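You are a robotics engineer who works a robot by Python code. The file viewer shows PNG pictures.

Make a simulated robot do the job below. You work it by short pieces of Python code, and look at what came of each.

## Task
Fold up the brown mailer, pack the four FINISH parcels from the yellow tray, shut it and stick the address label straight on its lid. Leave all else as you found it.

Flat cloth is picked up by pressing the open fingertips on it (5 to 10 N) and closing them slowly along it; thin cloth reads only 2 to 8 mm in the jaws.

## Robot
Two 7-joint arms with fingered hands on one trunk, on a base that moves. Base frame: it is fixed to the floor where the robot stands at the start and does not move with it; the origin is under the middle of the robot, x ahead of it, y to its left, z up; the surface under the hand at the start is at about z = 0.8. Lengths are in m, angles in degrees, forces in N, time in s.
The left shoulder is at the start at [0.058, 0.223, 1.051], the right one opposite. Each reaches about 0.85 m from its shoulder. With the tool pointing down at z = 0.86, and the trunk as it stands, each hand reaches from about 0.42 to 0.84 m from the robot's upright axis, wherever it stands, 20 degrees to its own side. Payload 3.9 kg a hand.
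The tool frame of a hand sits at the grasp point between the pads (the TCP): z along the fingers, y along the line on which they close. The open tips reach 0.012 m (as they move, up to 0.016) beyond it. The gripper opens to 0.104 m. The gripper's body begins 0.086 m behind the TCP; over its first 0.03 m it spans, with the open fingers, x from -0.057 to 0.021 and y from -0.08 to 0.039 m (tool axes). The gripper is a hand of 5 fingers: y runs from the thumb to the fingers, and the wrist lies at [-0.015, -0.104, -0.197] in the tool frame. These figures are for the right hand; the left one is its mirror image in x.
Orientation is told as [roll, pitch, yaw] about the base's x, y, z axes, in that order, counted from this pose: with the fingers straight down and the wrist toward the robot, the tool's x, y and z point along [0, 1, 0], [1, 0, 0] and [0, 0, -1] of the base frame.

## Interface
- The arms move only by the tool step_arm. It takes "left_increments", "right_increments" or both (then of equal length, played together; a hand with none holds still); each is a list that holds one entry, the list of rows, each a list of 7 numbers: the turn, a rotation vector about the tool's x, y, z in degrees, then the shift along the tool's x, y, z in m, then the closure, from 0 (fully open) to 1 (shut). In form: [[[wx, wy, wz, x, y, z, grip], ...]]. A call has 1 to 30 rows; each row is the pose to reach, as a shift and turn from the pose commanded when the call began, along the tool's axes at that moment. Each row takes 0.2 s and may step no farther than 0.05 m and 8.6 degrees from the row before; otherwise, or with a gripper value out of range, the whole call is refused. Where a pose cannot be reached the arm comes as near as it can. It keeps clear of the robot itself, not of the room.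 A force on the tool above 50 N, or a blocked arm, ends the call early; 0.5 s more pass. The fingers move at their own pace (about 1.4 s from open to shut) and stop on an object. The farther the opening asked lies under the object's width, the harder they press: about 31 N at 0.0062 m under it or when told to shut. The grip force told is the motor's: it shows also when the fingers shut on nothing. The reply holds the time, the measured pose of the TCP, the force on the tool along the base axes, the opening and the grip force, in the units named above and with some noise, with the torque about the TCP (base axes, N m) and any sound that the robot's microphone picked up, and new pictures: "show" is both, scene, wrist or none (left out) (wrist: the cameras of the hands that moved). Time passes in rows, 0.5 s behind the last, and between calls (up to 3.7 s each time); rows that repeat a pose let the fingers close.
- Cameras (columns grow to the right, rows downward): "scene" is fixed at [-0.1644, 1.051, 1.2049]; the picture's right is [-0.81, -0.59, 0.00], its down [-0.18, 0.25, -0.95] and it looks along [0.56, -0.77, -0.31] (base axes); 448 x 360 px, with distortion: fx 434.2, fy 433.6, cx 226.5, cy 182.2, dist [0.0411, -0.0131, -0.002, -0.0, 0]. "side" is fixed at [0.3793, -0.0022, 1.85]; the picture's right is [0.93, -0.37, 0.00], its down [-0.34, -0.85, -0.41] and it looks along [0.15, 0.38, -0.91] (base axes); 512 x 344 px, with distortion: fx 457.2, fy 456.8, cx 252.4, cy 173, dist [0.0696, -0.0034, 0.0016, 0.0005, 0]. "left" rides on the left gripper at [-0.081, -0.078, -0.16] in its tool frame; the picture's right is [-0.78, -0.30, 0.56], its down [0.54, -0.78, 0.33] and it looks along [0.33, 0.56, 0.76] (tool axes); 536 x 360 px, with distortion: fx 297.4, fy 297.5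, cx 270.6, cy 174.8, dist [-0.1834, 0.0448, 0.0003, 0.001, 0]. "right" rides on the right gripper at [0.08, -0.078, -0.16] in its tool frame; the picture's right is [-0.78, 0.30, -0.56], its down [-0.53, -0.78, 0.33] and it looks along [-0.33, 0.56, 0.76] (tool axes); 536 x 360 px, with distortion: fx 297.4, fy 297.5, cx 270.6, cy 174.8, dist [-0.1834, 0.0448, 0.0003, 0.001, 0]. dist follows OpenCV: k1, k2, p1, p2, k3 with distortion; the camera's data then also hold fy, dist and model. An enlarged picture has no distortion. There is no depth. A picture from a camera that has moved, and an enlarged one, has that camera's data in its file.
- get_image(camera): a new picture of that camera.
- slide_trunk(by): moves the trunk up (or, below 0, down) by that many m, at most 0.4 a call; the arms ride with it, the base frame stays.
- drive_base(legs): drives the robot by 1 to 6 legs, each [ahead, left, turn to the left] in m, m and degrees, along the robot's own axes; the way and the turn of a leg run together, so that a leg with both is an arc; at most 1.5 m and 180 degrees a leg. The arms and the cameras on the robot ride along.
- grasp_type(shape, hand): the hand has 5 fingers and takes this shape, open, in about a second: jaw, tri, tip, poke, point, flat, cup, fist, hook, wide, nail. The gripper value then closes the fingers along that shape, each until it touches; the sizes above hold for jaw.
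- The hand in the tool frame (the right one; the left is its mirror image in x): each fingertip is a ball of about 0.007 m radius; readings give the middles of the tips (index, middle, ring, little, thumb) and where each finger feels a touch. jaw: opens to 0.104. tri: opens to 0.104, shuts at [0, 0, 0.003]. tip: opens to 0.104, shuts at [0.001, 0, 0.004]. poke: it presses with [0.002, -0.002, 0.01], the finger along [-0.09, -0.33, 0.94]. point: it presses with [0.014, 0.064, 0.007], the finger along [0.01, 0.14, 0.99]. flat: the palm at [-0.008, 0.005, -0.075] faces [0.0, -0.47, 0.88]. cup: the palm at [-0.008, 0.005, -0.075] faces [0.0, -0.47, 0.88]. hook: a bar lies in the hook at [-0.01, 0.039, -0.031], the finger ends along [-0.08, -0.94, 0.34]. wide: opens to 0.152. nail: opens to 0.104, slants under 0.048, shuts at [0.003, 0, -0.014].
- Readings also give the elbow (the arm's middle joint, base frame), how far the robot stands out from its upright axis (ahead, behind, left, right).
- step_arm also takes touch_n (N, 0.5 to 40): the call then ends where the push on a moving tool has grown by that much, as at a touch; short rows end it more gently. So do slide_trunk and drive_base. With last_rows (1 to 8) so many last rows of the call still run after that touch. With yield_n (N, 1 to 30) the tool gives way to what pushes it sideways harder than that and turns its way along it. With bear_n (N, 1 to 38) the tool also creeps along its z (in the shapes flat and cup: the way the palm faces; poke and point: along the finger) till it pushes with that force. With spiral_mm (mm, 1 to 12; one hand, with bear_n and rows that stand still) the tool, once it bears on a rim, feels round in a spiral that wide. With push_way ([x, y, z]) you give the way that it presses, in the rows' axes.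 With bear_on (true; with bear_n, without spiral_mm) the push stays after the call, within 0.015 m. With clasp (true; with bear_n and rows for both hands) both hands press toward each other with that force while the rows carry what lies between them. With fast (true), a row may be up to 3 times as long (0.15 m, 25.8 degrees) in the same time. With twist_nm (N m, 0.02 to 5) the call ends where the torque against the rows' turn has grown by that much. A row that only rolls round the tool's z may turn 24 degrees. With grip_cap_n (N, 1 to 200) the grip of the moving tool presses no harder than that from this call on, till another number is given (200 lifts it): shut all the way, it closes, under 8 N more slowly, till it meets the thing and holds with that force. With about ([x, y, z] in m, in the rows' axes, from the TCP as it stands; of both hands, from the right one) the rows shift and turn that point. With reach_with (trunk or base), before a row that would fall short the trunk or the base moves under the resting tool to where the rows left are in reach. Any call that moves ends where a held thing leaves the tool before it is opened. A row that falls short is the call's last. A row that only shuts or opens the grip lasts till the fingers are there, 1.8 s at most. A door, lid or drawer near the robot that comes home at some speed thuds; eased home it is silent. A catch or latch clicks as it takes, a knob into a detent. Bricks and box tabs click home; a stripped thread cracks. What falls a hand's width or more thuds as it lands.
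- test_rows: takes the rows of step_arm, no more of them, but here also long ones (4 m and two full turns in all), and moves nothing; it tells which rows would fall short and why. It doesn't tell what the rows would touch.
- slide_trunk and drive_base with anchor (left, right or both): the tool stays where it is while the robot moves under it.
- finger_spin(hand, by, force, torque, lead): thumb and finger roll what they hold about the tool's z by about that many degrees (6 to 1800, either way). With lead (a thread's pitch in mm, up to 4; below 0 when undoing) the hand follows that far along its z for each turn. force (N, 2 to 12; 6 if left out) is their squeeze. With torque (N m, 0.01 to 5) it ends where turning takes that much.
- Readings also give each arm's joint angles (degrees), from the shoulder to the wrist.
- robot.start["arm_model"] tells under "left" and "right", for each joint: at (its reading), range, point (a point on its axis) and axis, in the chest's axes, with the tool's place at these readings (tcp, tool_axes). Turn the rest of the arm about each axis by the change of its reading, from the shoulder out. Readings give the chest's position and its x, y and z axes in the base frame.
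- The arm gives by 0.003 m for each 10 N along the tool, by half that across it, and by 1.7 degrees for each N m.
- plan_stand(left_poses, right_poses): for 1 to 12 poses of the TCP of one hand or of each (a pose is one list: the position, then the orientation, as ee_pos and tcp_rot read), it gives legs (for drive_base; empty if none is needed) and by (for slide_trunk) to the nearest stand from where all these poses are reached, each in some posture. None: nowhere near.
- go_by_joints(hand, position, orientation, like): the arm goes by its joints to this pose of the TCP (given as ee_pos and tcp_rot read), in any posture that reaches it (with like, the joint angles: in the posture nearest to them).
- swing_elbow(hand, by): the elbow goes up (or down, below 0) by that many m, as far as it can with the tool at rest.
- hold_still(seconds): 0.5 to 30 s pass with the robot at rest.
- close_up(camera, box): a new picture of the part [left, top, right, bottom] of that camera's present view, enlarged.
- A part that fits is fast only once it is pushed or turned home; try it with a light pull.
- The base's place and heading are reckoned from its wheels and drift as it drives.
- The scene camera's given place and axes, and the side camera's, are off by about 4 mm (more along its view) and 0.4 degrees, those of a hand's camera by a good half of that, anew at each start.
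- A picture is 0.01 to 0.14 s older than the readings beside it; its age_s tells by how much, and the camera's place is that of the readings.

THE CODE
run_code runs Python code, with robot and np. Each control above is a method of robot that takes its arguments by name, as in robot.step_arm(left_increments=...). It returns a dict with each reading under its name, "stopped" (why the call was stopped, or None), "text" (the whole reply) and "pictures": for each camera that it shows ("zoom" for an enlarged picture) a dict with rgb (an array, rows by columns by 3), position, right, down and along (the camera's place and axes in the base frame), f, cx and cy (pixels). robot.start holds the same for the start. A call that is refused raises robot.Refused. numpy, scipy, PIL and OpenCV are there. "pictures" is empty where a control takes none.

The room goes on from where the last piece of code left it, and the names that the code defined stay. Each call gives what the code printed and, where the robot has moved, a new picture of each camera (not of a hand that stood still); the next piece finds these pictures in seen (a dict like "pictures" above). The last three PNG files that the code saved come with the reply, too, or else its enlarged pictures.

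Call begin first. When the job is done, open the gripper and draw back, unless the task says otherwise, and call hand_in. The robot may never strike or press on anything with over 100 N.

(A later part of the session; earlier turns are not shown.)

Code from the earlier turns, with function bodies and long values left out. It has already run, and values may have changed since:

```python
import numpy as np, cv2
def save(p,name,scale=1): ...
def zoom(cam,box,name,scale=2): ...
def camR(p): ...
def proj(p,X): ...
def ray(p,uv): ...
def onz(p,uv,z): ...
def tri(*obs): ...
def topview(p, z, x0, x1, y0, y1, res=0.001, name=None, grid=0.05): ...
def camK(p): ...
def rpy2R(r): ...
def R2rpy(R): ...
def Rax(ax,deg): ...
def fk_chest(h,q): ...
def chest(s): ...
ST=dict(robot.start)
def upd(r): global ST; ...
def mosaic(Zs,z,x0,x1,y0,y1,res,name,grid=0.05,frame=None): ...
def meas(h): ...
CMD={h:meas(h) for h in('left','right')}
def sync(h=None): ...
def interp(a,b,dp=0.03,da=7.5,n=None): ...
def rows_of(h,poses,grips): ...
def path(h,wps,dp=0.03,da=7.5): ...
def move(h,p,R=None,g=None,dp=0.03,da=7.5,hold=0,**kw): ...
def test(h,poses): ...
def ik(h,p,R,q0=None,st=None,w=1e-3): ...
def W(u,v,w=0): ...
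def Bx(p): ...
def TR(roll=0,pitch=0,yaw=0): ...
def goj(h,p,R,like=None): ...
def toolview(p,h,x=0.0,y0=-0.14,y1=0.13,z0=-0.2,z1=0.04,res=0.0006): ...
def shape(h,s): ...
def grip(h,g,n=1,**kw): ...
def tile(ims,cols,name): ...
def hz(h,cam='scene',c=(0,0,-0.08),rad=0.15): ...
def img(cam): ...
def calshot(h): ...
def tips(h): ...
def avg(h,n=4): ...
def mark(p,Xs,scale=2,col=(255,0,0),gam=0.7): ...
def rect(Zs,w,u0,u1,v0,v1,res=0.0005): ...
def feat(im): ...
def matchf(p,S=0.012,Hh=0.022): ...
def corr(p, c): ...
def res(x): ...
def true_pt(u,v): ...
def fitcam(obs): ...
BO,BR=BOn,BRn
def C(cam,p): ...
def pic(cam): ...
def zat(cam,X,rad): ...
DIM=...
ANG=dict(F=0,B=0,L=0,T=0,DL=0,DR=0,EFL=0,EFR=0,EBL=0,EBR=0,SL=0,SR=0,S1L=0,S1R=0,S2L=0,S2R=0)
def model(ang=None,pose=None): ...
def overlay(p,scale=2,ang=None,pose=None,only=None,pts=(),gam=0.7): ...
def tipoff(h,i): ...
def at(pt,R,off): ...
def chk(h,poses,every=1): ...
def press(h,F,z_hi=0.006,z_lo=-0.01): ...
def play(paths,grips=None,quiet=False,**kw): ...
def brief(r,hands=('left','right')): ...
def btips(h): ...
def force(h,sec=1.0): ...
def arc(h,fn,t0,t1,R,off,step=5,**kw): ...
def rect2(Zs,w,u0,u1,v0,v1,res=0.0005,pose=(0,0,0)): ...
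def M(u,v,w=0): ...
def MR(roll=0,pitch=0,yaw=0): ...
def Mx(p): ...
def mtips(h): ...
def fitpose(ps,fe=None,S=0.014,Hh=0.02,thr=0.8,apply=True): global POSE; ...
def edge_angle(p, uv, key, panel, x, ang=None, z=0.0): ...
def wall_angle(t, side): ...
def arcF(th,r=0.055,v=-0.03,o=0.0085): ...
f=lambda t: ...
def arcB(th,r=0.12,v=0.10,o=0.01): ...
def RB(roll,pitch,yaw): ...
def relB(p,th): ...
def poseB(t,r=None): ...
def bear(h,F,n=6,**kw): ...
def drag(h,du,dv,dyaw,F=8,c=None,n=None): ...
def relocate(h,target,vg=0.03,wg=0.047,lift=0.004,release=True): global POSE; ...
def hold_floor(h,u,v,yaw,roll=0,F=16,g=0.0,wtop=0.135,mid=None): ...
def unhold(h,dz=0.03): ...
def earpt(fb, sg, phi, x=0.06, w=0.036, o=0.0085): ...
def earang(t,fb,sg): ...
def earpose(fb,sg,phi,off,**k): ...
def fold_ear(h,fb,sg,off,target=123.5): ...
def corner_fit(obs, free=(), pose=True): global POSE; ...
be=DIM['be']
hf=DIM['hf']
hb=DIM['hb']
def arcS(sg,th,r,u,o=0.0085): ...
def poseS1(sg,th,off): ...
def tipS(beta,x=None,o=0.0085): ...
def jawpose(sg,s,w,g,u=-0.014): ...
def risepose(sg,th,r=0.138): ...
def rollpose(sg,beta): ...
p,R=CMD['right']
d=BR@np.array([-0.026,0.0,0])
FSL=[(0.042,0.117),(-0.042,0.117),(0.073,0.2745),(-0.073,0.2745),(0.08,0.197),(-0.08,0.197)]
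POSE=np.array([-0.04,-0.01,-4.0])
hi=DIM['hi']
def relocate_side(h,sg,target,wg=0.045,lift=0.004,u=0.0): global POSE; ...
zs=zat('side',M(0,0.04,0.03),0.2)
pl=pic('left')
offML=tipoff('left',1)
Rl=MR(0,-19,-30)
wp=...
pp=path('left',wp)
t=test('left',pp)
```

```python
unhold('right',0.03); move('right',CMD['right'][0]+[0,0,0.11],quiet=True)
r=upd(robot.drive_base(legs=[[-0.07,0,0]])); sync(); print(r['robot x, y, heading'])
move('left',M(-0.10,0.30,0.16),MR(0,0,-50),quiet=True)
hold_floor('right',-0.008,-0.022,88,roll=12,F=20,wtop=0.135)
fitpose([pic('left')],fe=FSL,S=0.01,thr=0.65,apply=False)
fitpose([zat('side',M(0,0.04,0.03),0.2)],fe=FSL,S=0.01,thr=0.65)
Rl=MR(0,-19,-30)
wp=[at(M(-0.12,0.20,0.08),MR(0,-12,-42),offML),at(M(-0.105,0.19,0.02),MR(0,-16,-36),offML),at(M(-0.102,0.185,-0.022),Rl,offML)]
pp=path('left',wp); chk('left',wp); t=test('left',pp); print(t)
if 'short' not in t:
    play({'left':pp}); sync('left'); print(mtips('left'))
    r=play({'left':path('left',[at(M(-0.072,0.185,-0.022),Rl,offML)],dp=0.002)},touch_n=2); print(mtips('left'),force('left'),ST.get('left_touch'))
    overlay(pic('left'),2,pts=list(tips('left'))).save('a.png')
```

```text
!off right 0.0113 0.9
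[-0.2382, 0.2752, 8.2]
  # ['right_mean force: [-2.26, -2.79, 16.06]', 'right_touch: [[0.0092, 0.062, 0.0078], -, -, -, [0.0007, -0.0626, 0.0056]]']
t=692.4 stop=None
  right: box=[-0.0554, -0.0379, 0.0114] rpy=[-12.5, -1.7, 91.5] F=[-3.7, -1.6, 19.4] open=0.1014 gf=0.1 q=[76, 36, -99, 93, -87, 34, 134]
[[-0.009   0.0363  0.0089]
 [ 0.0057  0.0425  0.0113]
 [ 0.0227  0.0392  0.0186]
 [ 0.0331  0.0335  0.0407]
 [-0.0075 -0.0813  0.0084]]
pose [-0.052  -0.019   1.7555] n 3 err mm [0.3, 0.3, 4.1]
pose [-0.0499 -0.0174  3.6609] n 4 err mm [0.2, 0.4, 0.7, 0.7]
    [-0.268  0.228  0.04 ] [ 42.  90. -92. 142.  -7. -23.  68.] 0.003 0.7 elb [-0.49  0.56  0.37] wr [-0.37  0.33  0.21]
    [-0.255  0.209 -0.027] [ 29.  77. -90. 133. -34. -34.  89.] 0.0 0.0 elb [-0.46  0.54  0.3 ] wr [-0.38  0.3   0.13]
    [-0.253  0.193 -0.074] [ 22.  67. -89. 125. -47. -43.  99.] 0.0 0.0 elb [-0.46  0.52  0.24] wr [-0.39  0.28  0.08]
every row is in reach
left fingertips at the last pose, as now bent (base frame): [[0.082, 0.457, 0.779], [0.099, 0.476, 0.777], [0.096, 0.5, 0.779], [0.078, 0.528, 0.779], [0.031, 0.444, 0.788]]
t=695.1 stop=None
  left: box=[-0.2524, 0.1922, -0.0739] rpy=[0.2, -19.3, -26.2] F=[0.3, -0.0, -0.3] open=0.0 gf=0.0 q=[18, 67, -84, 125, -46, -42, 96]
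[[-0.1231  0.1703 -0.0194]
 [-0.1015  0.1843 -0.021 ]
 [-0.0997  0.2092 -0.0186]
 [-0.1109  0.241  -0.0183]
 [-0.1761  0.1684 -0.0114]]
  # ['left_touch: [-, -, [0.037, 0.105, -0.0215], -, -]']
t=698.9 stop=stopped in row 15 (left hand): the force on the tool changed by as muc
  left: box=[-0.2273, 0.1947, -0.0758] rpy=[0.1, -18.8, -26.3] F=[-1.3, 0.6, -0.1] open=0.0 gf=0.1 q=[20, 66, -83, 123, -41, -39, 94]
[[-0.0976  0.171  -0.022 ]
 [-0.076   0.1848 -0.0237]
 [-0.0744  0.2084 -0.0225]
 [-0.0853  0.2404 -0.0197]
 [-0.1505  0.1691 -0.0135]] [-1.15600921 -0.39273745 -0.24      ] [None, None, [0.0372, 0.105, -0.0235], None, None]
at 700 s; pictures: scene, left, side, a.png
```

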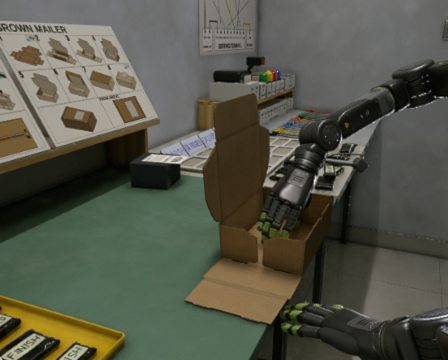

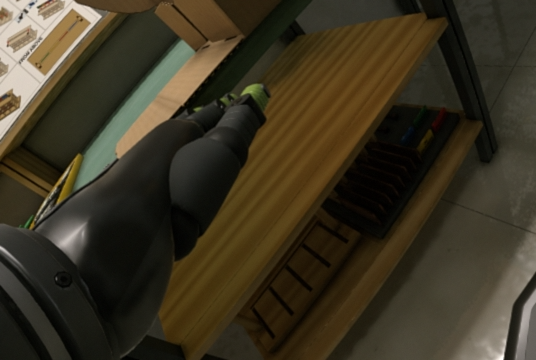

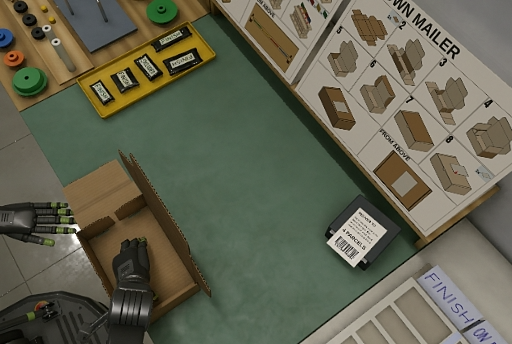

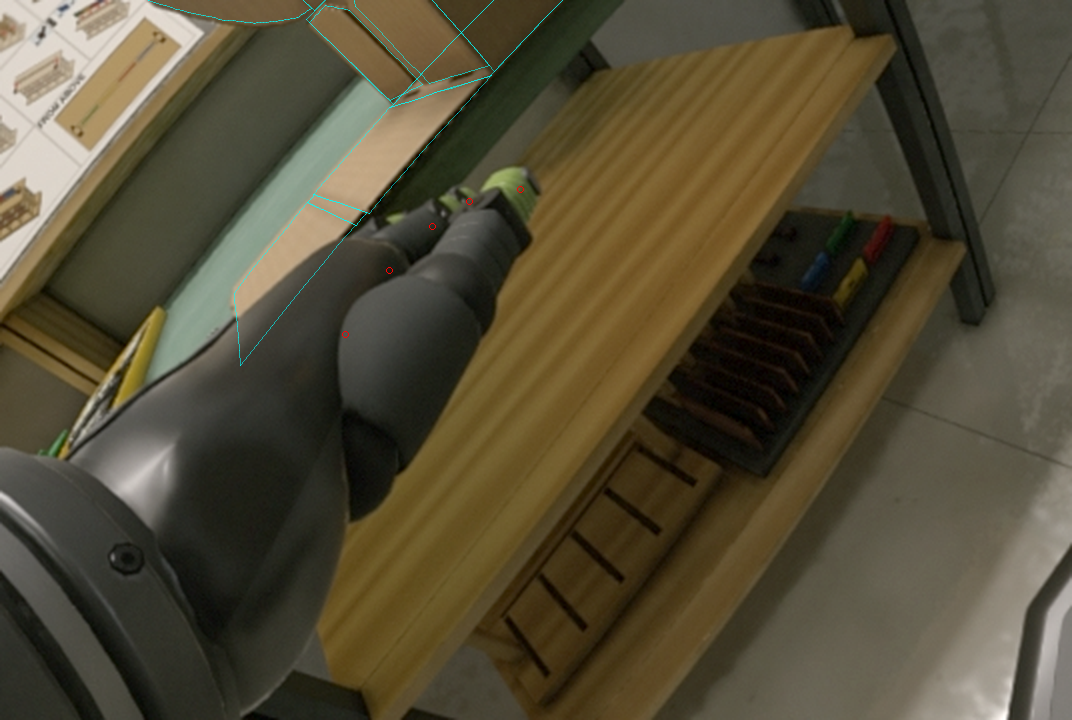

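```python
sync('left'); offML=tipoff('left',1); tl=Mx(CMD['left'][0]+CMD['left'][1]@offML); print(tl)
wp=[at(M(tl[0]-0.002,tl[1],tl[2]),Rl,offML),at(M(tl[0]-0.002,tl[1],0.003),Rl,offML),at(M(tl[0]+0.001,tl[1],0.010),Rl,offML),at(M(tl[0]+0.006,tl[1],0.016),MR(0,-21,-30),offML)]
r=play({'left':path('left',wp,dp=0.003,da=2)},touch_n=6); print(mtips('left'),force('left'),ST.get('left_touch'))
def poseS1(sg,th,off):
    return at(arcS(sg,th,0.06,np.interp(th,[25,50,85],[-0.069,-0.06,-0.047])),MR(0,np.interp(th,[20,50,85],[-21,-22,-15]),-sg*np.interp(th,[25,40,60,85],[30,40,60,75])),off)
pp=[poseS1(1,t,offML) for t in range(27,90,7)]
t=test('left',pp); print(t)
ims=[overlay(zat('scene',M(0,0.15,0.05),0.12),1.5,ang=dict(SL=22))]
if 'short' not in t and not r['stopped']:
    for a,b in((27,50),(54,80)):
        r=play({'left':path('left',[poseS1(1,t,offML) for t in np.linspace(a,b,9)],dp=0.006,da=3)},touch_n=7)
        F=force('left',0.5); t=mtips('left'); th=wall_angle(t[1],'L'); print(t,np.round(th,3),F.round(1),ST.get('left_touch'))
        ims.append(overlay(zat('scene',M(0,0.15,0.05),0.12),1.5,ang=dict(SL=th[0])))
        if r['stopped']: break
zs=zat('side',M(0,0.04,0.03),0.2)
tile(ims,2,'a.png'); overlay(zs,2,ang=dict(SL=80)).save('b.png')
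```

```text
[-0.07582366  0.18438661 -0.02330889]
  # ['left_touch: [-, [0.008, 0.1072, -0.0249], -, -, -]']
t=706.0 stop=None
  left: box=[-0.2188, 0.1936, -0.0398] rpy=[-0.3, -20.2, -26.4] F=[0.4, 0.2, -2.3] open=0.0 gf=0.1 q=[22, 69, -81, 128, -36, -39, 91]
[[-0.0903  0.17    0.0161]
 [-0.0688  0.1848  0.0136]
 [-0.0669  0.2088  0.0156]
 [-0.0774  0.2401  0.0162]
 [-0.1434  0.1685  0.0236]] [-0.23069052  0.08295712 -1.98      ] [None, [0.0084, 0.1063, -0.0397], None, None, None]
every row is in reach
left fingertips at the last pose, as now bent (base frame): [[0.137, 0.443, 0.862], [0.161, 0.443, 0.868], [0.177, 0.463, 0.862], [0.185, 0.495, 0.864], [0.092, 0.468, 0.874]]
  # ['left_touch: [[-0.0085, 0.1021, -0.0224], [0.0061, 0.1121, -0.0154], -, -, -]']
t=709.8 stop=None
  left: box=[-0.1912, 0.2064, -0.0165] rpy=[-0.5, -21.9, -46.1] F=[-1.9, 1.3, -1.6] open=0.0 gf=0.1 q=[32, 75, -79, 121, -33, -8, 88]
[[-0.0837  0.1645  0.04  ]
 [-0.0593  0.1708  0.038 ]
 [-0.0484  0.1928  0.0411]
 [-0.0467  0.2253  0.042 ]
 [-0.134   0.1808  0.0482]] [45.905  0.06 ] [ 0.2  0.9 -2.2] [[-0.0077, 0.1033, -0.0242], [0.0068, 0.1123, -0.0173], None, None, None]
  # ['left_touch: [-, [0.0066, 0.1174, -0.0219], -, -, -]']
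t=713.6 stop=None
  left: box=[-0.1512, 0.2097, 0.0129] rpy=[-0.3, -16.1, -68.0] F=[-0.0, 2.6, 1.7] open=0.0 gf=0.0 q=[83, 68, -120, 110, -34, 16, 94]
[[-0.0716  0.1491  0.064 ]
 [-0.0451  0.1452  0.06  ]
 [-0.0283  0.1615  0.0621]
 [-0.0167  0.1929  0.0629]
 [-0.1119  0.1816  0.0734]] [7.7568e+01 6.2000e-02] [-0.2  1.4  0.4] [None, [0.0076, 0.1141, -0.018], None, None, None]
at 715 s; pictures: scene, left, side, a.png, b.png
```

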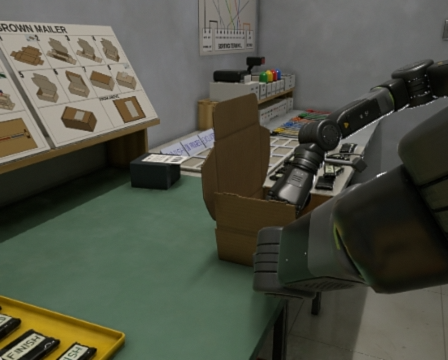

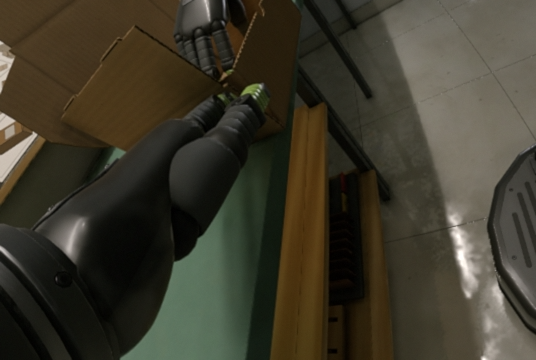

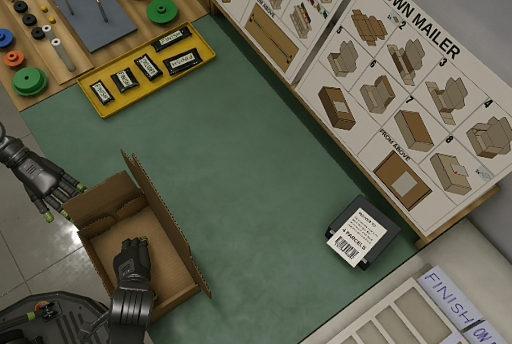

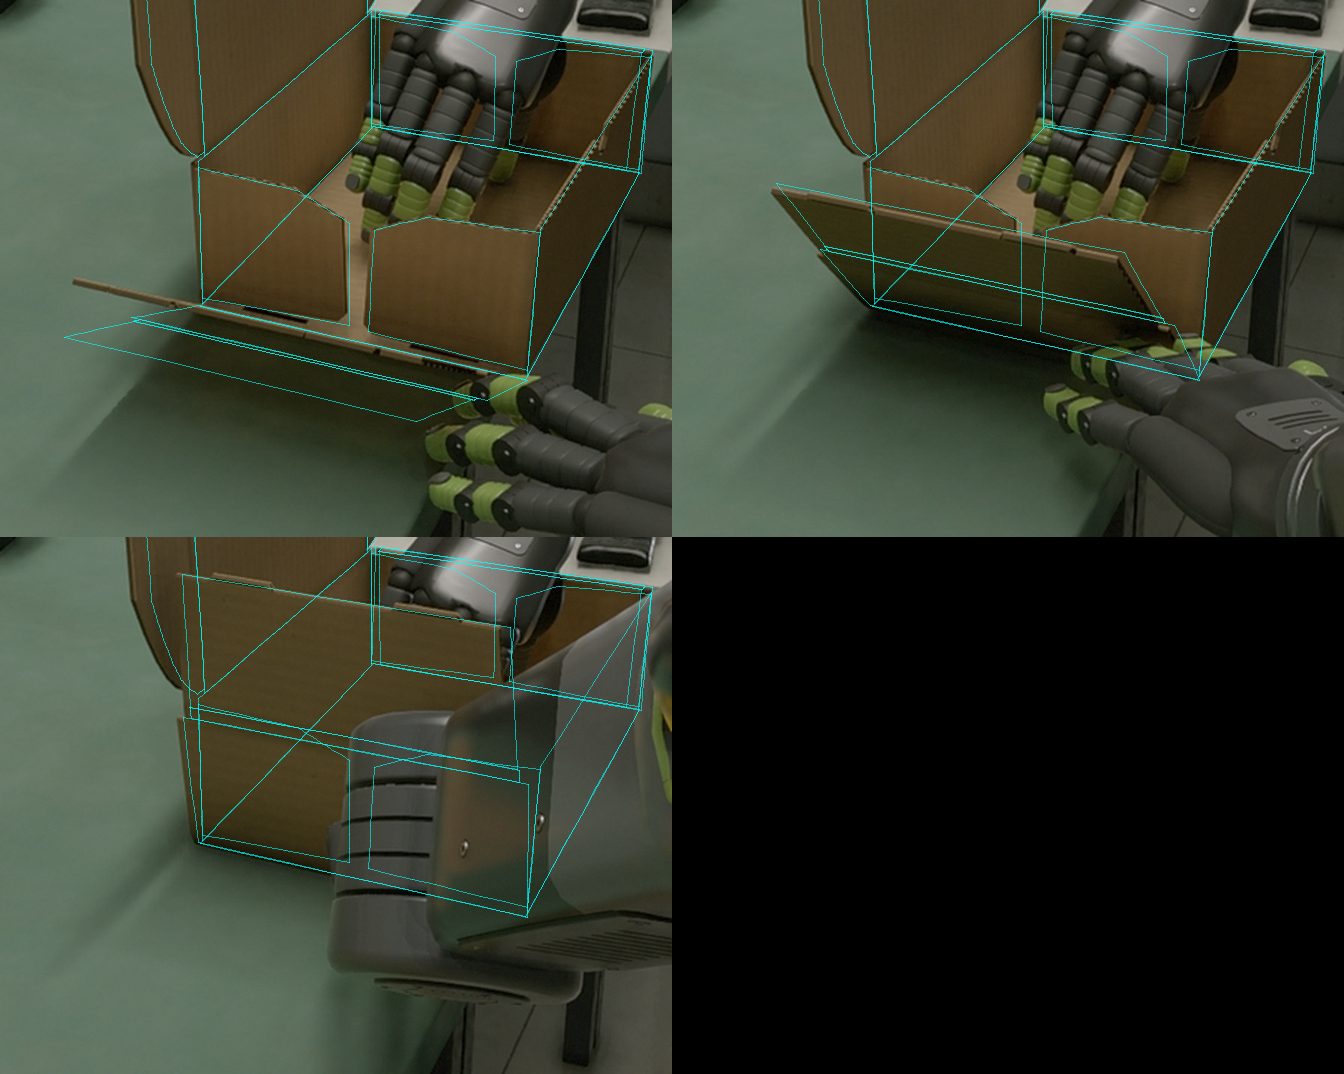

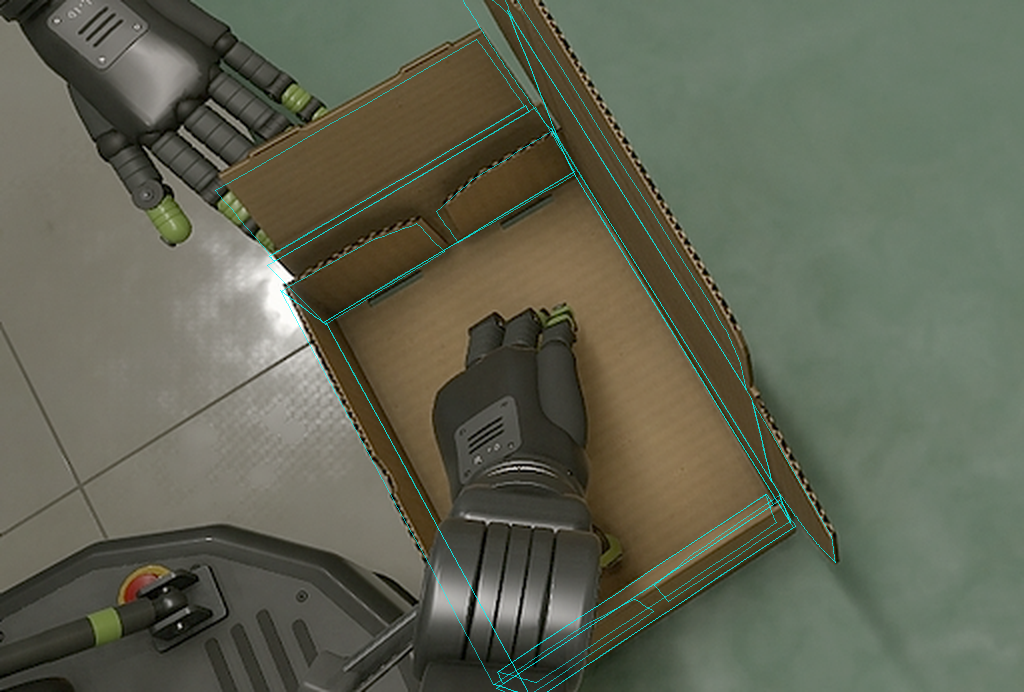

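```python
POSE=POSE+[0.0013,0.0005,-0.7]
r=play({'left':path('left',[poseS1(1,t,offML) for t in (84,88,92)],dp=0.003,da=3)},touch_n=3)
t=mtips('left'); print(t[1],wall_angle(t[1],'L'))
sync('left')
play({'left':path('left',[poseS1(1,t,offML) for t in (80,70,60)]+[at(M(-0.05,0.20,0.035),MR(0,-15,-65),offML),at(M(-0.05,0.26,0.05),MR(0,-12,-72),offML),at(M(-0.04,0.30,0.12),MR(0,-5,-80),offML)],dp=0.01,da=4)})
ANG['SL']=62
move('left',M(-0.014,0.33,0.14),MR(0,0,-88),quiet=True)
shape('left','jaw'); upd(robot.hold_still(seconds=1.5)); sync('left')
pp=[risepose(1,t) for t in(52,62,75,90)]+[rollpose(1,b)[0] for b in(20,45,90,135,180)]
t=test('left',pp); print(t)
if 'short' not in t:
    play({'left':path('left',pp[:1],dp=0.015)})
    ims=[overlay(zat('side',M(0,0.1,0.06),0.12),1.3)]
    r=play({'left':path('left',[risepose(1,t) for t in np.arange(55,91,5)]+[rollpose(1,b)[0] for b in np.arange(8,61,6.5)],dp=0.008)},touch_n=7)
    print(mtips('left'),force('left'),ST.get('left_touch'))
    if not r['stopped']:
      for b in (67,74,81):
        a,g=rollpose(1,b); r=play({'left':[a,a]},{'left':g},touch_n=10,quiet=True,grip_cap_n=200)
        print(b,round(g,2),r['stopped'],ST['left_opening'],ST['left_grasp_force'],mtips('left')[[0,1,2,4],1:].tolist(),(BR.T@ST['left_wrist_force']).round(1))
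        if r['stopped']: break
    ims.append(overlay(pic('left'),1.3,ang=dict(SL=90,S1L=41,S2L=41)))
    ims.append(overlay(zat('side',M(0,0.1,0.06),0.12),1.3,ang=dict(SL=90,S1L=41,S2L=41)))
    ims.append(overlay(pic('right'),1.3,ang=dict(SL=90,S1L=41,S2L=41)))
    tile(ims,2,'a.png')
```

```text
# ['left_touch: [-, [0.0074, 0.1145, -0.0177], -, -, -]']
t=718.5 stop=None
  left: box=[-0.1412, 0.2028, 0.0155] rpy=[-0.5, -15.0, -72.2] F=[-0.4, 1.7, -0.4] open=0.0 gf=0.0 q=[85, 65, -120, 107, -35, 21, 95]
[-0.0457  0.134   0.0623] (np.float64(88.21397884713521), np.float64(0.061683060883843954))
t=725.8 stop=None
  left: box=[-0.1381, 0.3788, 0.093] rpy=[0.0, -5.1, -76.8] F=[0.1, -0.1, 0.1] open=0.0 gf=0.1 q=[90, 81, -105, 95, -48, 59, 98]
every row is in reach
left fingertips at the last pose, as now bent (base frame): [[0.203, 0.375, 0.827], [0.219, 0.378, 0.826], [0.236, 0.381, 0.83], [0.249, 0.389, 0.847], [0.186, 0.493, 0.829]]
t=731.8 stop=None
  left: box=[-0.0765, 0.2562, 0.1066] rpy=[-0.0, 0.1, -86.8] F=[0.2, 0.1, 0.1] open=0.1013 gf=0.2 q=[92, 59, -106, 93, -55, 57, 111]
  # ['left_touch: [-, [0.0065, 0.0602, 0.0122], -, -, -]']
t=738.8 stop=None
  left: box=[-0.0698, 0.1184, 0.1176] rpy=[0.0, 0.0, -86.9] F=[-1.0, 1.3, 2.0] open=0.1013 gf=0.0 q=[94, 44, -106, 97, -62, 47, 132]
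[[-0.0198  0.0777  0.115 ]
 [-0.0028  0.0779  0.1141]
 [ 0.0144  0.077   0.1173]
 [ 0.028   0.0823  0.1354]
 [-0.0139  0.196   0.1152]] [-0.32988046  1.53090786  1.81      ] [None, [0.007, 0.0615, 0.011], None, None, None]
67 0.01 None 0.1014 0.1 [[0.0745, 0.1075], [0.076, 0.1072], [0.0745, 0.1103], [0.1936, 0.1082]] [-0.   2.   1.6]
74 0.07 None 0.0954 0.1 [[0.0724, 0.1015], [0.0728, 0.1028], [0.0713, 0.1061], [0.1824, 0.1014]] [-1.   0.9  2.2]
81 0.14 None 0.0883 0.1 [[0.0694, 0.0949], [0.0714, 0.0954], [0.0691, 0.0997], [0.1713, 0.0953]] [-0.5  1.8  2. ]
at 744 s; pictures: scene, left, side, a.png
```

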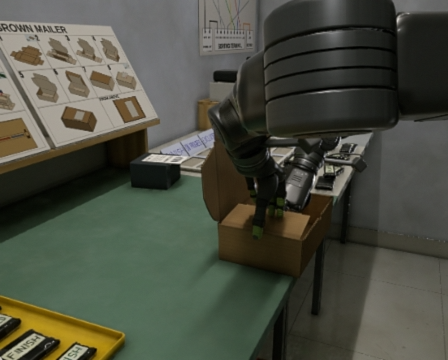

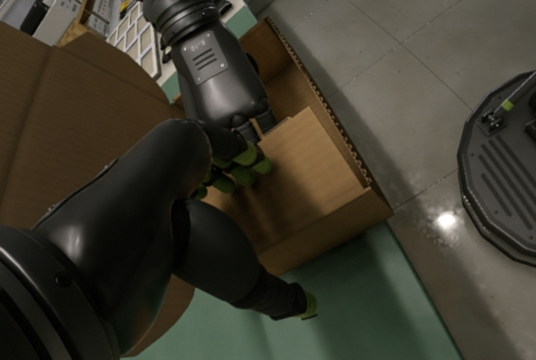

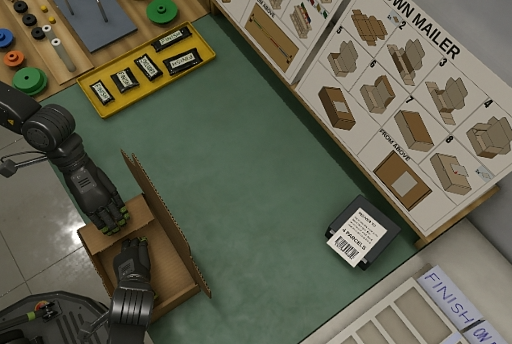

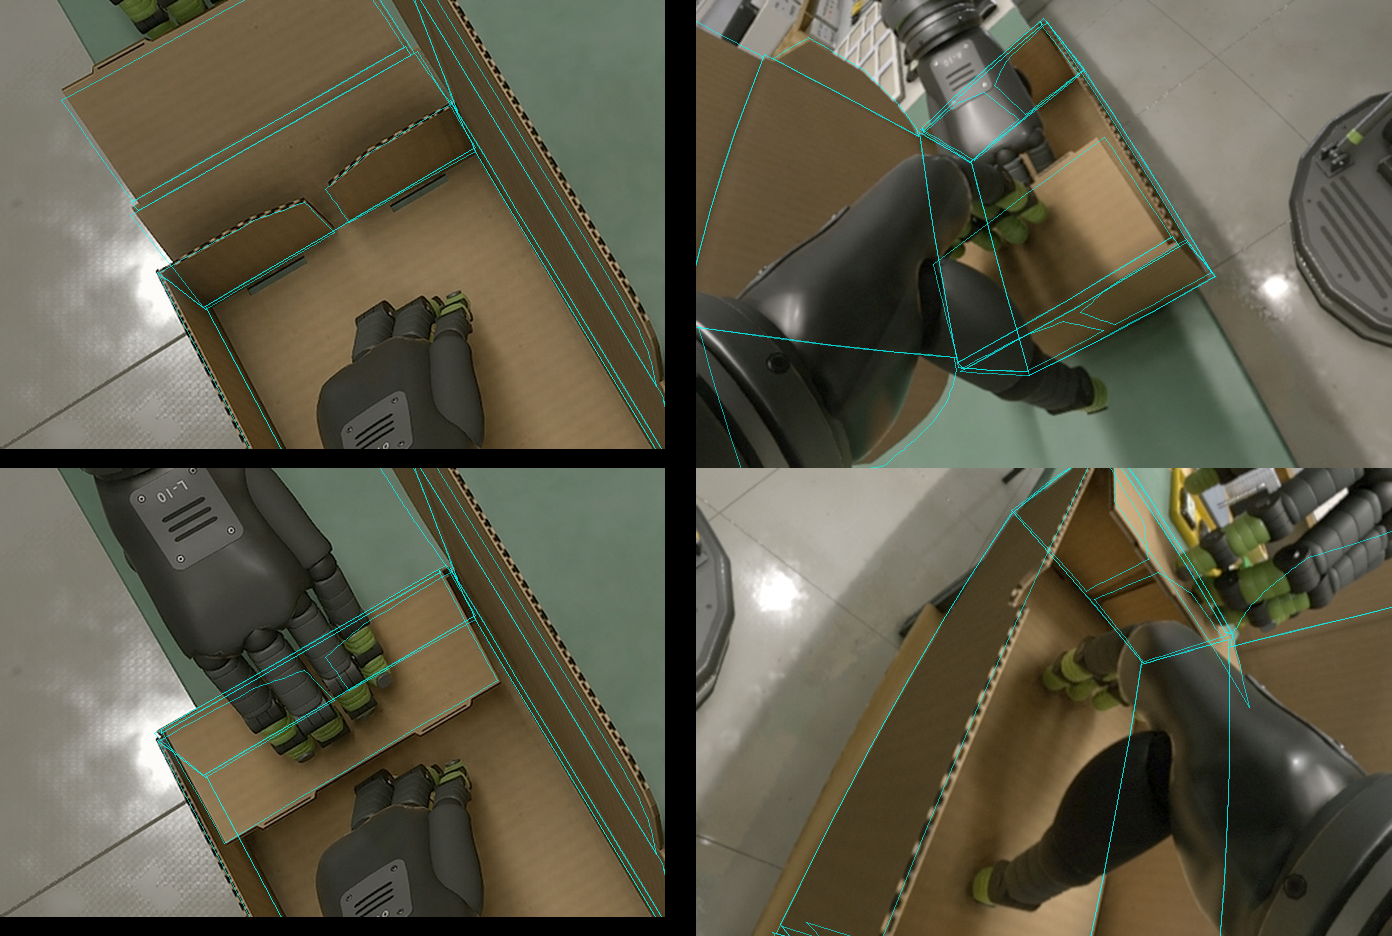

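```python
for b in [89,97,104,112,120,128,135,143,151,159,167]:
    a,g=rollpose(1,b)
    r=play({'left':[a,a]},{'left':g},touch_n=10,quiet=True)
    print(b,round(g,2),r['stopped'],ST['left_opening'],ST['left_grasp_force'],mtips('left')[[0,1,2,4],1:].tolist(),(BR.T@ST['left_wrist_force']).round(1))
    if r['stopped']: break
ims=[overlay(pic('left'),1.3,ang=dict(SL=90,S1L=b/2,S2L=b/2)),mark(zat('right',M(-0.04,0.11,0.02),0.05),[],1.3)]
if not r['stopped']:
    a=(M(-0.014,0.118,0.038),MR(0,0,-90))
    r=play({'left':[a]*4},{'left':1.0},grip_cap_n=200); print(mtips('left'))
    r=upd(robot.hold_still(seconds=3)); print([l for l in r['text'].split('\n') if 'heard' in l or 'left_opening' in l or 'left_mean' in l])
    ims+=[overlay(pic('left'),1.3,ang=dict(SL=90,S1L=90,S2L=90)),mark(zat('right',M(-0.04,0.11,0.02),0.05),[],1.3)]
tile(ims,2,'a.png')
```

```text
89 0.23 None 0.073 0.0 [[0.0631, 0.0875], [0.068, 0.0868], [0.0672, 0.0904], [0.1566, 0.088]] [0.1 0.4 1.1]
97 0.33 None 0.0676 0.0 [[0.0658, 0.0792], [0.066, 0.0795], [0.066, 0.083], [0.15, 0.0802]] [-1.1 -0.   2.5]
104 0.39 None 0.062 0.1 [[0.0652, 0.0725], [0.0672, 0.0731], [0.0641, 0.0766], [0.1441, 0.0736]] [0.1 0.9 2. ]
112 0.44 None 0.0589 0.0 [[0.0672, 0.065], [0.0666, 0.0651], [0.0672, 0.0684], [0.1418, 0.0663]] [0.3 0.4 2.3]
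120 0.5 None 0.0546 0.0 [[0.0663, 0.0588], [0.0682, 0.059], [0.0672, 0.0628], [0.1386, 0.0604]] [ 0.5 -0.4  2.4]
128 0.53 None 0.0477 0.1 [[0.0723, 0.0519], [0.0725, 0.0515], [0.0725, 0.0552], [0.1361, 0.0528]] [ 0.  -1.1  2.2]
135 0.57 None 0.0421 0.1 [[0.0761, 0.0442], [0.0758, 0.0453], [0.0761, 0.0501], [0.1358, 0.0476]] [-0.2 -1.9  2.1]
143 0.62 None 0.0386 0.1 [[0.0811, 0.0407], [0.0811, 0.0419], [0.0795, 0.045], [0.1368, 0.0421]] [ 0.3 -1.2  1.6]
151 0.67 None 0.0335 0.1 [[0.0861, 0.0357], [0.0865, 0.0359], [0.086, 0.0402], [0.135, 0.0384]] [-0.1 -1.6  3. ]
159 0.73 None 0.0269 7.0 [[0.092, 0.0313], [0.0908, 0.0317], [0.0918, 0.0354], [0.1282, 0.0342]] [ 0.5 -4.   4.6]
167 0.79 None 0.0257 17.2 [[0.095, 0.0316], [0.0943, 0.0312], [0.0946, 0.036], [0.1271, 0.0342]] [-0.3 -6.1  7.1]
  # ['left_mean force: [1.76, -6.87, 3.47]', 'left_touch: [[-0.0054, 0.0159, 0.0047], [0.0104, 0.0158, 0.0049], [0.0278, 0.0148, 0.0026], [0.042, 0.0115, -0.011], [-0.0009, -0.0065, 0.0009]]']
t=759.7 stop=None
  left: box=[-0.0704, 0.0978, 0.0364] rpy=[-0.1, -0.1, -87.2] F=[-0.3, -7.8, 3.5] open=0.0218 gf=31.1 q=[86, 38, -109, 91, -64, 39, 128]
[[-0.0211  0.0957  0.0324]
 [-0.0051  0.0958  0.0334]
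 [ 0.0116  0.0964  0.037 ]
 [ 0.0257  0.0994  0.0489]
 [-0.0165  0.1271  0.0355]]
['left_mean force: [0.48, -4.45, 3.32]', 'left_opening: 0.0167']
at 763 s; pictures: scene, left, side, a.png
```

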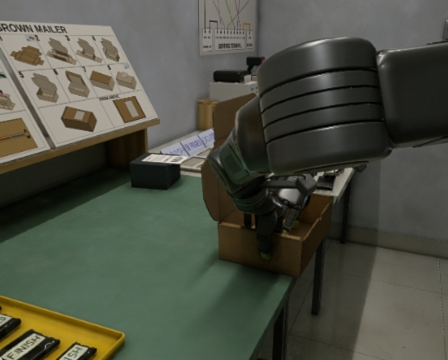

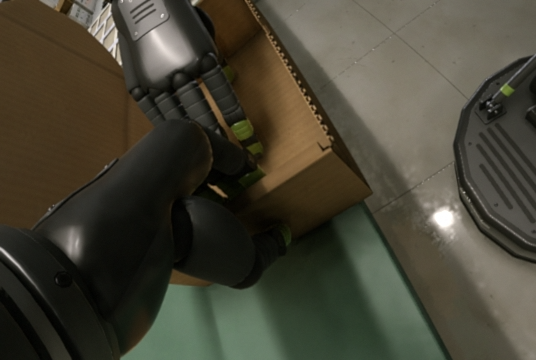

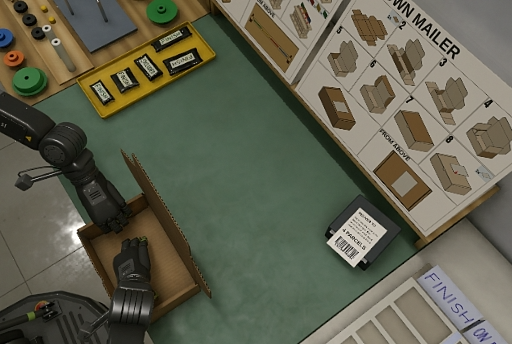

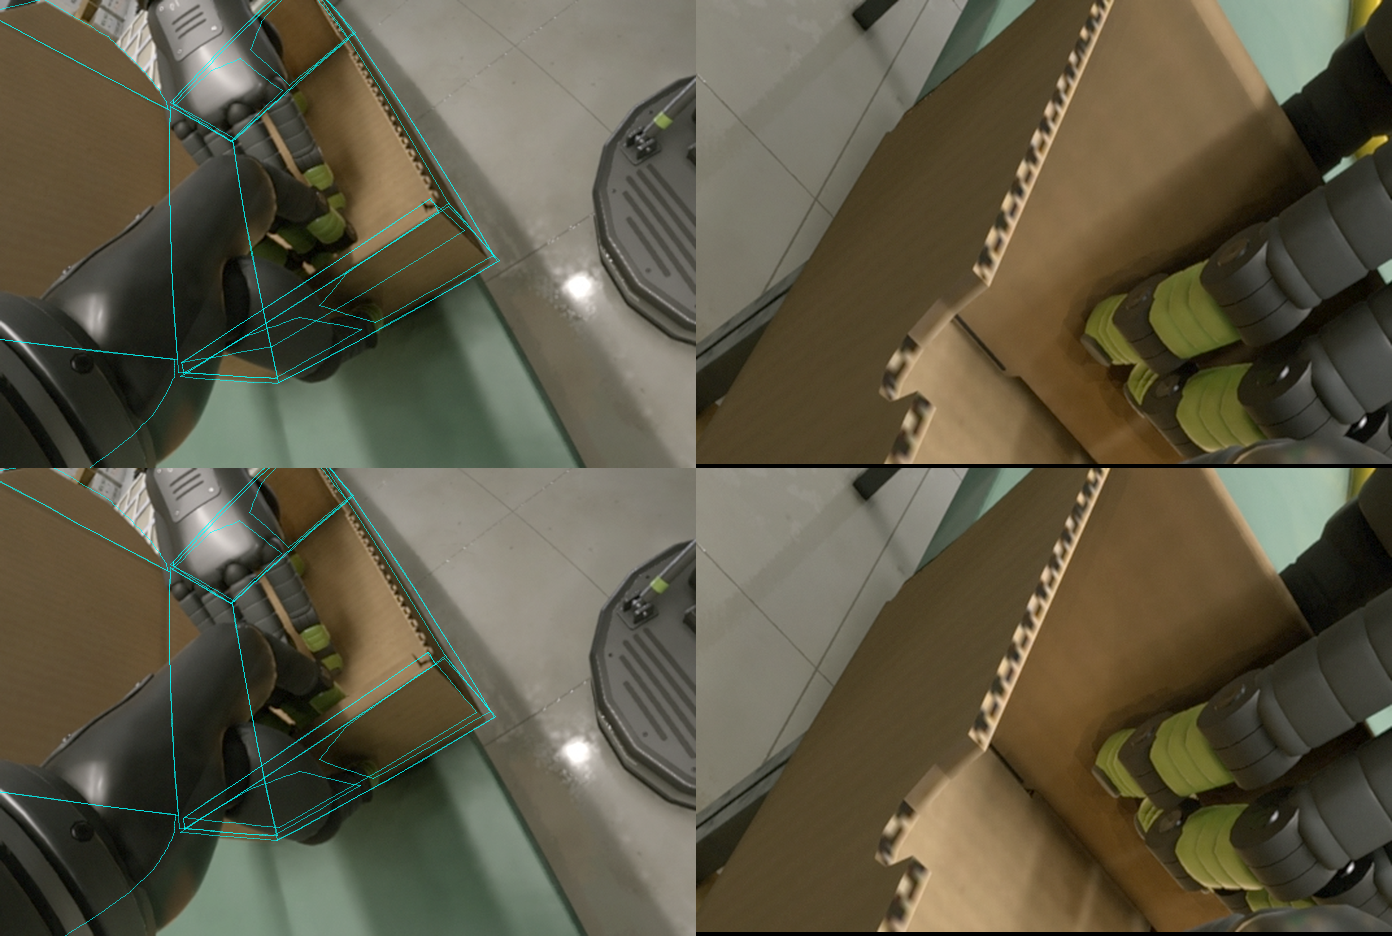

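```python
def wait(sec,h):
    r=upd(robot.hold_still(seconds=sec)); print([l for l in r['text'].split('\n') if 'heard' in l or h+'_opening' in l or h+'_mean' in l]); return r
a=(M(-0.014,0.1165,0.040),MR(0,0,-90))
r=play({'left':[a]*4},{'left':1.0}); print(mtips('left'))
wait(3,'left'); wait(3,'left')
mark(zat('right',M(-0.04,0.11,0.02),0.05),[],1.5).save('a.png')
```

```text
!off left 0.0063 0.5
  # ['left_mean force: [-0.12, 3.16, 0.63]', 'left_touch: [[-0.0063, 0.0066, 0.0033], [0.0112, 0.0067, 0.0025], [0.028, 0.0066, -0.0013], [0.0434, 0.0071, -0.0127], [-0.0011, -0.0022, 0.0002]]']
t=766.2 stop=None
  left: box=[-0.0701, 0.1009, 0.0342] rpy=[-0.2, 0.4, -87.1] F=[-0.8, 3.4, 0.5] open=0.0121 gf=31.0 q=[86, 38, -109, 91, -65, 40, 128]
[[-0.0218  0.1084  0.0309]
 [-0.0051  0.1065  0.0317]
 [ 0.0125  0.1066  0.0359]
 [ 0.0284  0.1061  0.0473]
 [-0.0166  0.1259  0.0333]]
['left_mean force: [-0.24, 3.7, 0.4]', 'left_opening: 0.012']
['left_mean force: [0.0, 4.02, 0.44]', 'left_opening: 0.0117']
at 773 s; pictures: scene, left, side, a.png
```

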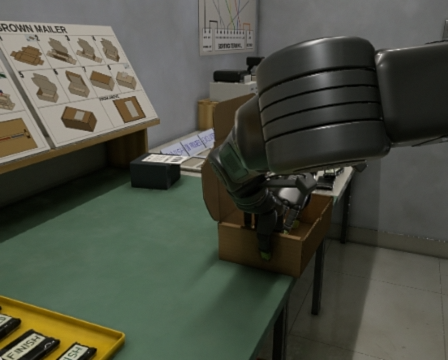

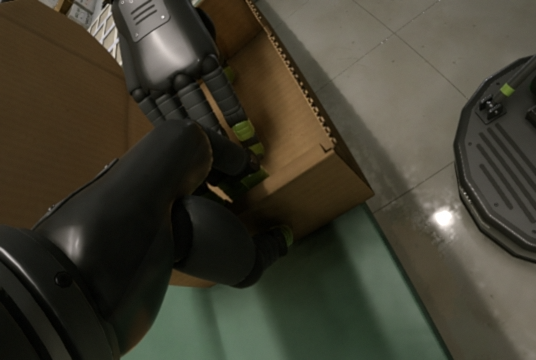

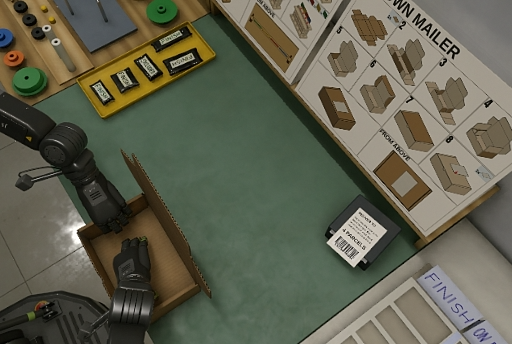

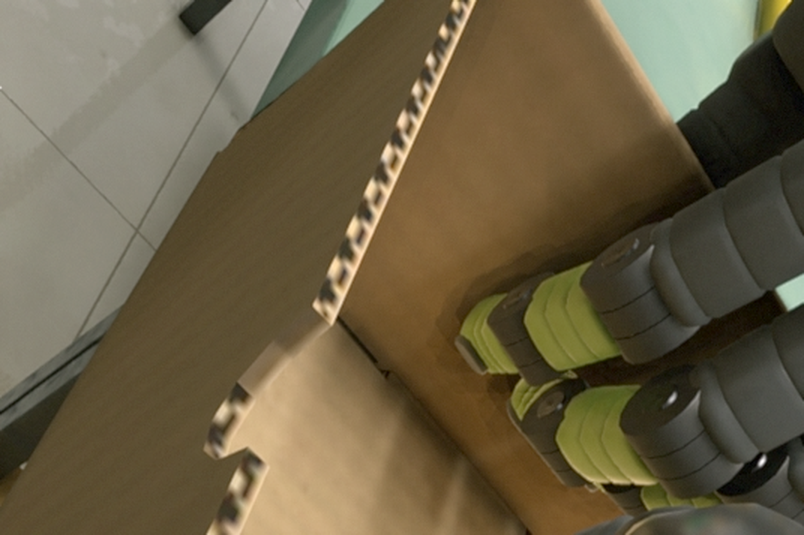

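```python
sync('left')
r=play({'left':[CMD['left']]*2},{'left':0.72}); print(mtips('left'))
wait(1,'left')
ims=[mark(zat('right',M(-0.04,0.11,0.02),0.05),[],1.3)]
r=move('left',M(-0.014,0.117,0.019),MR(0,0,-90),dp=0.004,touch_n=6); print(mtips('left'))
r=play({'left':[CMD['left']]*4},{'left':1.0}); print(mtips('left'))
r=play({'left':[CMD['left']]*2},{'left':0.55}); wait(1,'left')
ims+=[mark(zat('right',M(-0.04,0.11,0.02),0.05),[],1.3)]
tile(ims,2,'a.png')
```

```text
# ['left_mean force: [-0.09, 1.0, 0.31]', 'heard: click, click, click, click']
t=777.0 stop=None
  left: box=[-0.0702, 0.1016, 0.0352] rpy=[-0.2, 0.3, -87.0] F=[-0.2, -0.1, 0.3] open=0.0309 gf=0.2 q=[86, 38, -109, 91, -65, 39, 129]
[[-0.0216  0.0976  0.0306]
 [-0.0047  0.0974  0.0307]
 [ 0.0114  0.0976  0.0345]
 [ 0.0266  0.0964  0.0473]
 [-0.0162  0.1422  0.0325]]
['left_mean force: [-0.28, -0.16, -0.25]', 'left_opening: 0.0309']
t=779.8 stop=None
  left: box=[-0.0689, 0.0988, 0.0217] rpy=[0.0, -0.2, -87.0] F=[-0.0, 0.7, -0.2] open=0.0309 gf=0.1 q=[84, 38, -109, 90, -65, 38, 127]
[[-0.0205  0.0947  0.0173]
 [-0.0036  0.0945  0.0175]
 [ 0.0125  0.0948  0.0213]
 [ 0.0277  0.0936  0.0342]
 [-0.0151  0.1394  0.0188]]
  # ['left_mean force: [0.87, -1.57, 0.17]', 'left_touch: [[-0.0065, 0.0016, 0.0037], [0.0114, 0.0024, 0.0043], [0.0263, 0.0019, -0.0002], [0.0431, 0.0017, -0.0114], [0.0, -0.0064, 0.0022]]']
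t=782.3 stop=None
  left: box=[-0.0699, 0.0973, 0.0205] rpy=[0.1, -0.2, -87.5] F=[2.4, -4.4, -0.1] open=0.0019 gf=31.0 q=[84, 37, -109, 90, -65, 38, 126]
[[-0.0235  0.1096  0.0164]
 [-0.0049  0.1075  0.0168]
 [ 0.0118  0.1076  0.0214]
 [ 0.0275  0.1087  0.0329]
 [-0.0158  0.1262  0.0186]]
  # ['left_mean force: [0.56, -0.93, 0.29]']
t=784.2 stop=None
  left: box=[-0.0707, 0.0991, 0.0201] rpy=[0.0, -0.2, -86.9] F=[0.0, 0.2, 0.3] open=0.0463 gf=0.0 q=[84, 38, -109, 90, -65, 38, 127]
['left_mean force: [-0.06, -0.08, 0.19]', 'left_opening: 0.0463']
at 786 s; pictures: scene, left, side, a.png
```

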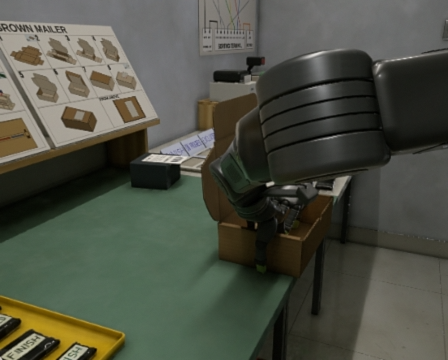

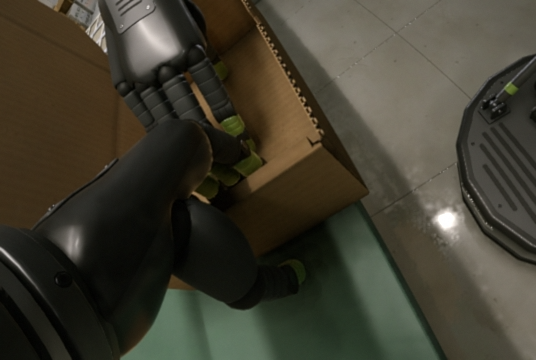

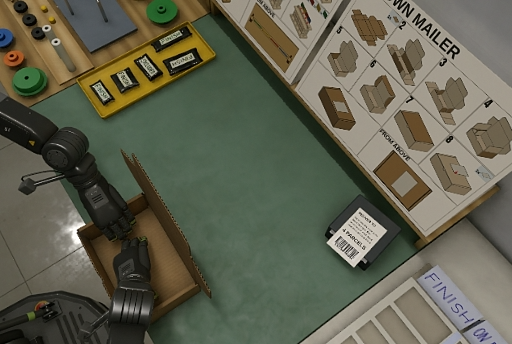

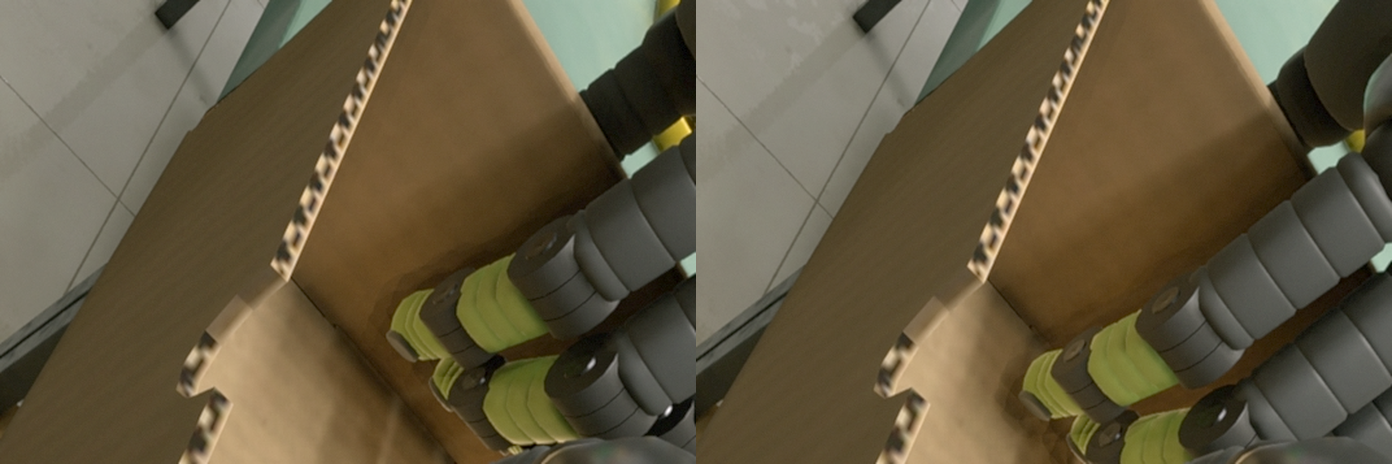

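```python
ANG.update(SL=90,S1L=90,S2L=90,B=89.5,F=89.5,DL=3)
sync('left'); move('left',M(-0.014,0.119,0.047),MR(0,0,-90),dp=0.01,quiet=True)
unhold('right',0.03); move('right',CMD['right'][0]+[0,0,0.09],quiet=True)
move('right',M(-0.014,-0.1215,0.125),MR(0,0,90),g=0.55,quiet=True); sync('right')
move('right',M(-0.014,-0.1215,0.047),MR(0,0,90),dp=0.015,quiet=True)
play({'left':[CMD['left']]*3,'right':[CMD['right']]*3},{'left':1.0,'right':1.0},grip_cap_n=12)
def carry(target,lift=0.012):
    global POSE
    rel={h:(Mx(CMD[h][0]),(BR@Rax([0,0,1],POSE[2])).T@CMD[h][1]) for h in CMD}
    p0=POSE.copy(); n=int(max(abs(target[2]-p0[2])/1.0,np.hypot(*(target[:2]-p0[:2]))/0.008,3)); pp={h:[] for h in CMD}
    for k,l in [(0,lift/2)]+[(k,lift) for k in range(n+1)]+[(n,lift/2),(n,0.0)]:
        POSE=p0+(target-p0)*k/n
        for h in CMD: pp[h].append((M(*(rel[h][0]+[0,0,l])),BR@Rax([0,0,1],POSE[2])@rel[h][1]))
    return play(pp)
carry(np.array([0.005,0.0,3.0]))
play({'left':[CMD['left']]*2,'right':[CMD['right']]*2},{'left':0.55,'right':0.55},quiet=True); sync()
play({h:path(h,[(CMD[h][0]+[0,0,0.09],None),(M(-0.06,sg*0.24,0.18),MR(0,0,-sg*55))]) for h,sg in(('left',1),('right',-1))})
zs=zat('side',M(0,0.0,0.03),0.2)
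overlay(zs,2).save('a.png'); tile([mark(zat('left',M(0,-0.06,0.03),0.12),[],1.3),mark(zat('right',M(0,0.06,0.03),0.12),[],1.3)],2,'b.png')
zt=zat('side',W(0.15,0.5,0.01),0.17)
mosaic([zt],0.015,-0.08,0.40,0.35,0.70,0.0005,'c.png',frame=(BO,BR))
```

```text
!off right 0.0134 0.8
  # ['left_mean force: [0.22, -0.98, 0.18]', 'left_touch: [[-0.0048, 0.004, 0.0041], [0.0099, 0.0036, 0.0034], [0.0279, 0.0047, -0.0001], [0.0425, 0.0049, -0.0123], [0.0008, -0.0047, 0.0019]]', 'right_mean force: [-0.25, 1.12, 0.31]', 'right_touch: [[0.0066, 0.0036, 0.0044], [-0.0106, 0.0032, 0.0043], [-0.0277, 0.0031, 0.0002], [-0.0421, 0.003, -0.0118], [0.0004, -0.006, 0.0023]]']
t=797.5 stop=None
  left: box=[-0.0661, 0.1005, 0.0465] rpy=[0.0, -0.1, -87.2] F=[0.9, -2.7, -0.3] open=0.0069 gf=12.4 q=[87, 39, -108, 92, -64, 40, 129]
  right: box=[-0.0558, -0.1381, 0.0493] rpy=[0.3, 0.0, 92.9] F=[-0.3, 1.9, 0.0] open=0.0038 gf=11.7 q=[78, 44, -94, 86, -65, 55, 116]
  # ['left_touch: [[-0.0058, 0.0043, 0.004], [0.0117, 0.0043, 0.0033], -, [0.0428, 0.0036, -0.0128], [0.0002, -0.0048, 0.0021]]', 'right_touch: [[0.0059, 0.0036, 0.0043], [-0.0104, 0.0027, 0.0044], [-0.0279, 0.0033, 0.0002], [-0.0431, 0.0031, -0.0121], [-0.0001, -0.0064, 0.0023]]']
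t=800.1 stop=None
  left: box=[-0.0121, 0.1181, 0.0462] rpy=[-0.1, -0.2, -87.2] F=[-0.1, -3.9, 0.8] open=0.0061 gf=11.9 q=[84, 35, -103, 77, -58, 48, 118]
  right: box=[-0.0015, -0.1224, 0.048] rpy=[0.5, 0.0, 92.9] F=[-0.3, 0.7, -0.2] open=0.0037 gf=11.8 q=[78, 35, -92, 70, -62, 60, 110]
t=805.3 stop=None
  left: box=[-0.0656, 0.2362, 0.18] rpy=[0.2, 0.0, -52.5] F=[0.2, -0.3, 0.7] open=0.0473 gf=0.1 q=[109, 64, -112, 109, -78, 45, 167]
  right: box=[-0.043, -0.242, 0.1816] rpy=[-0.1, 0.0, 58.3] F=[0.6, -0.5, -0.4] open=0.0464 gf=0.0 q=[93, 65, -93, 101, -74, 55, 153]
at 805 s; pictures: scene, right, left, side, a.png, b.png, c.png
```

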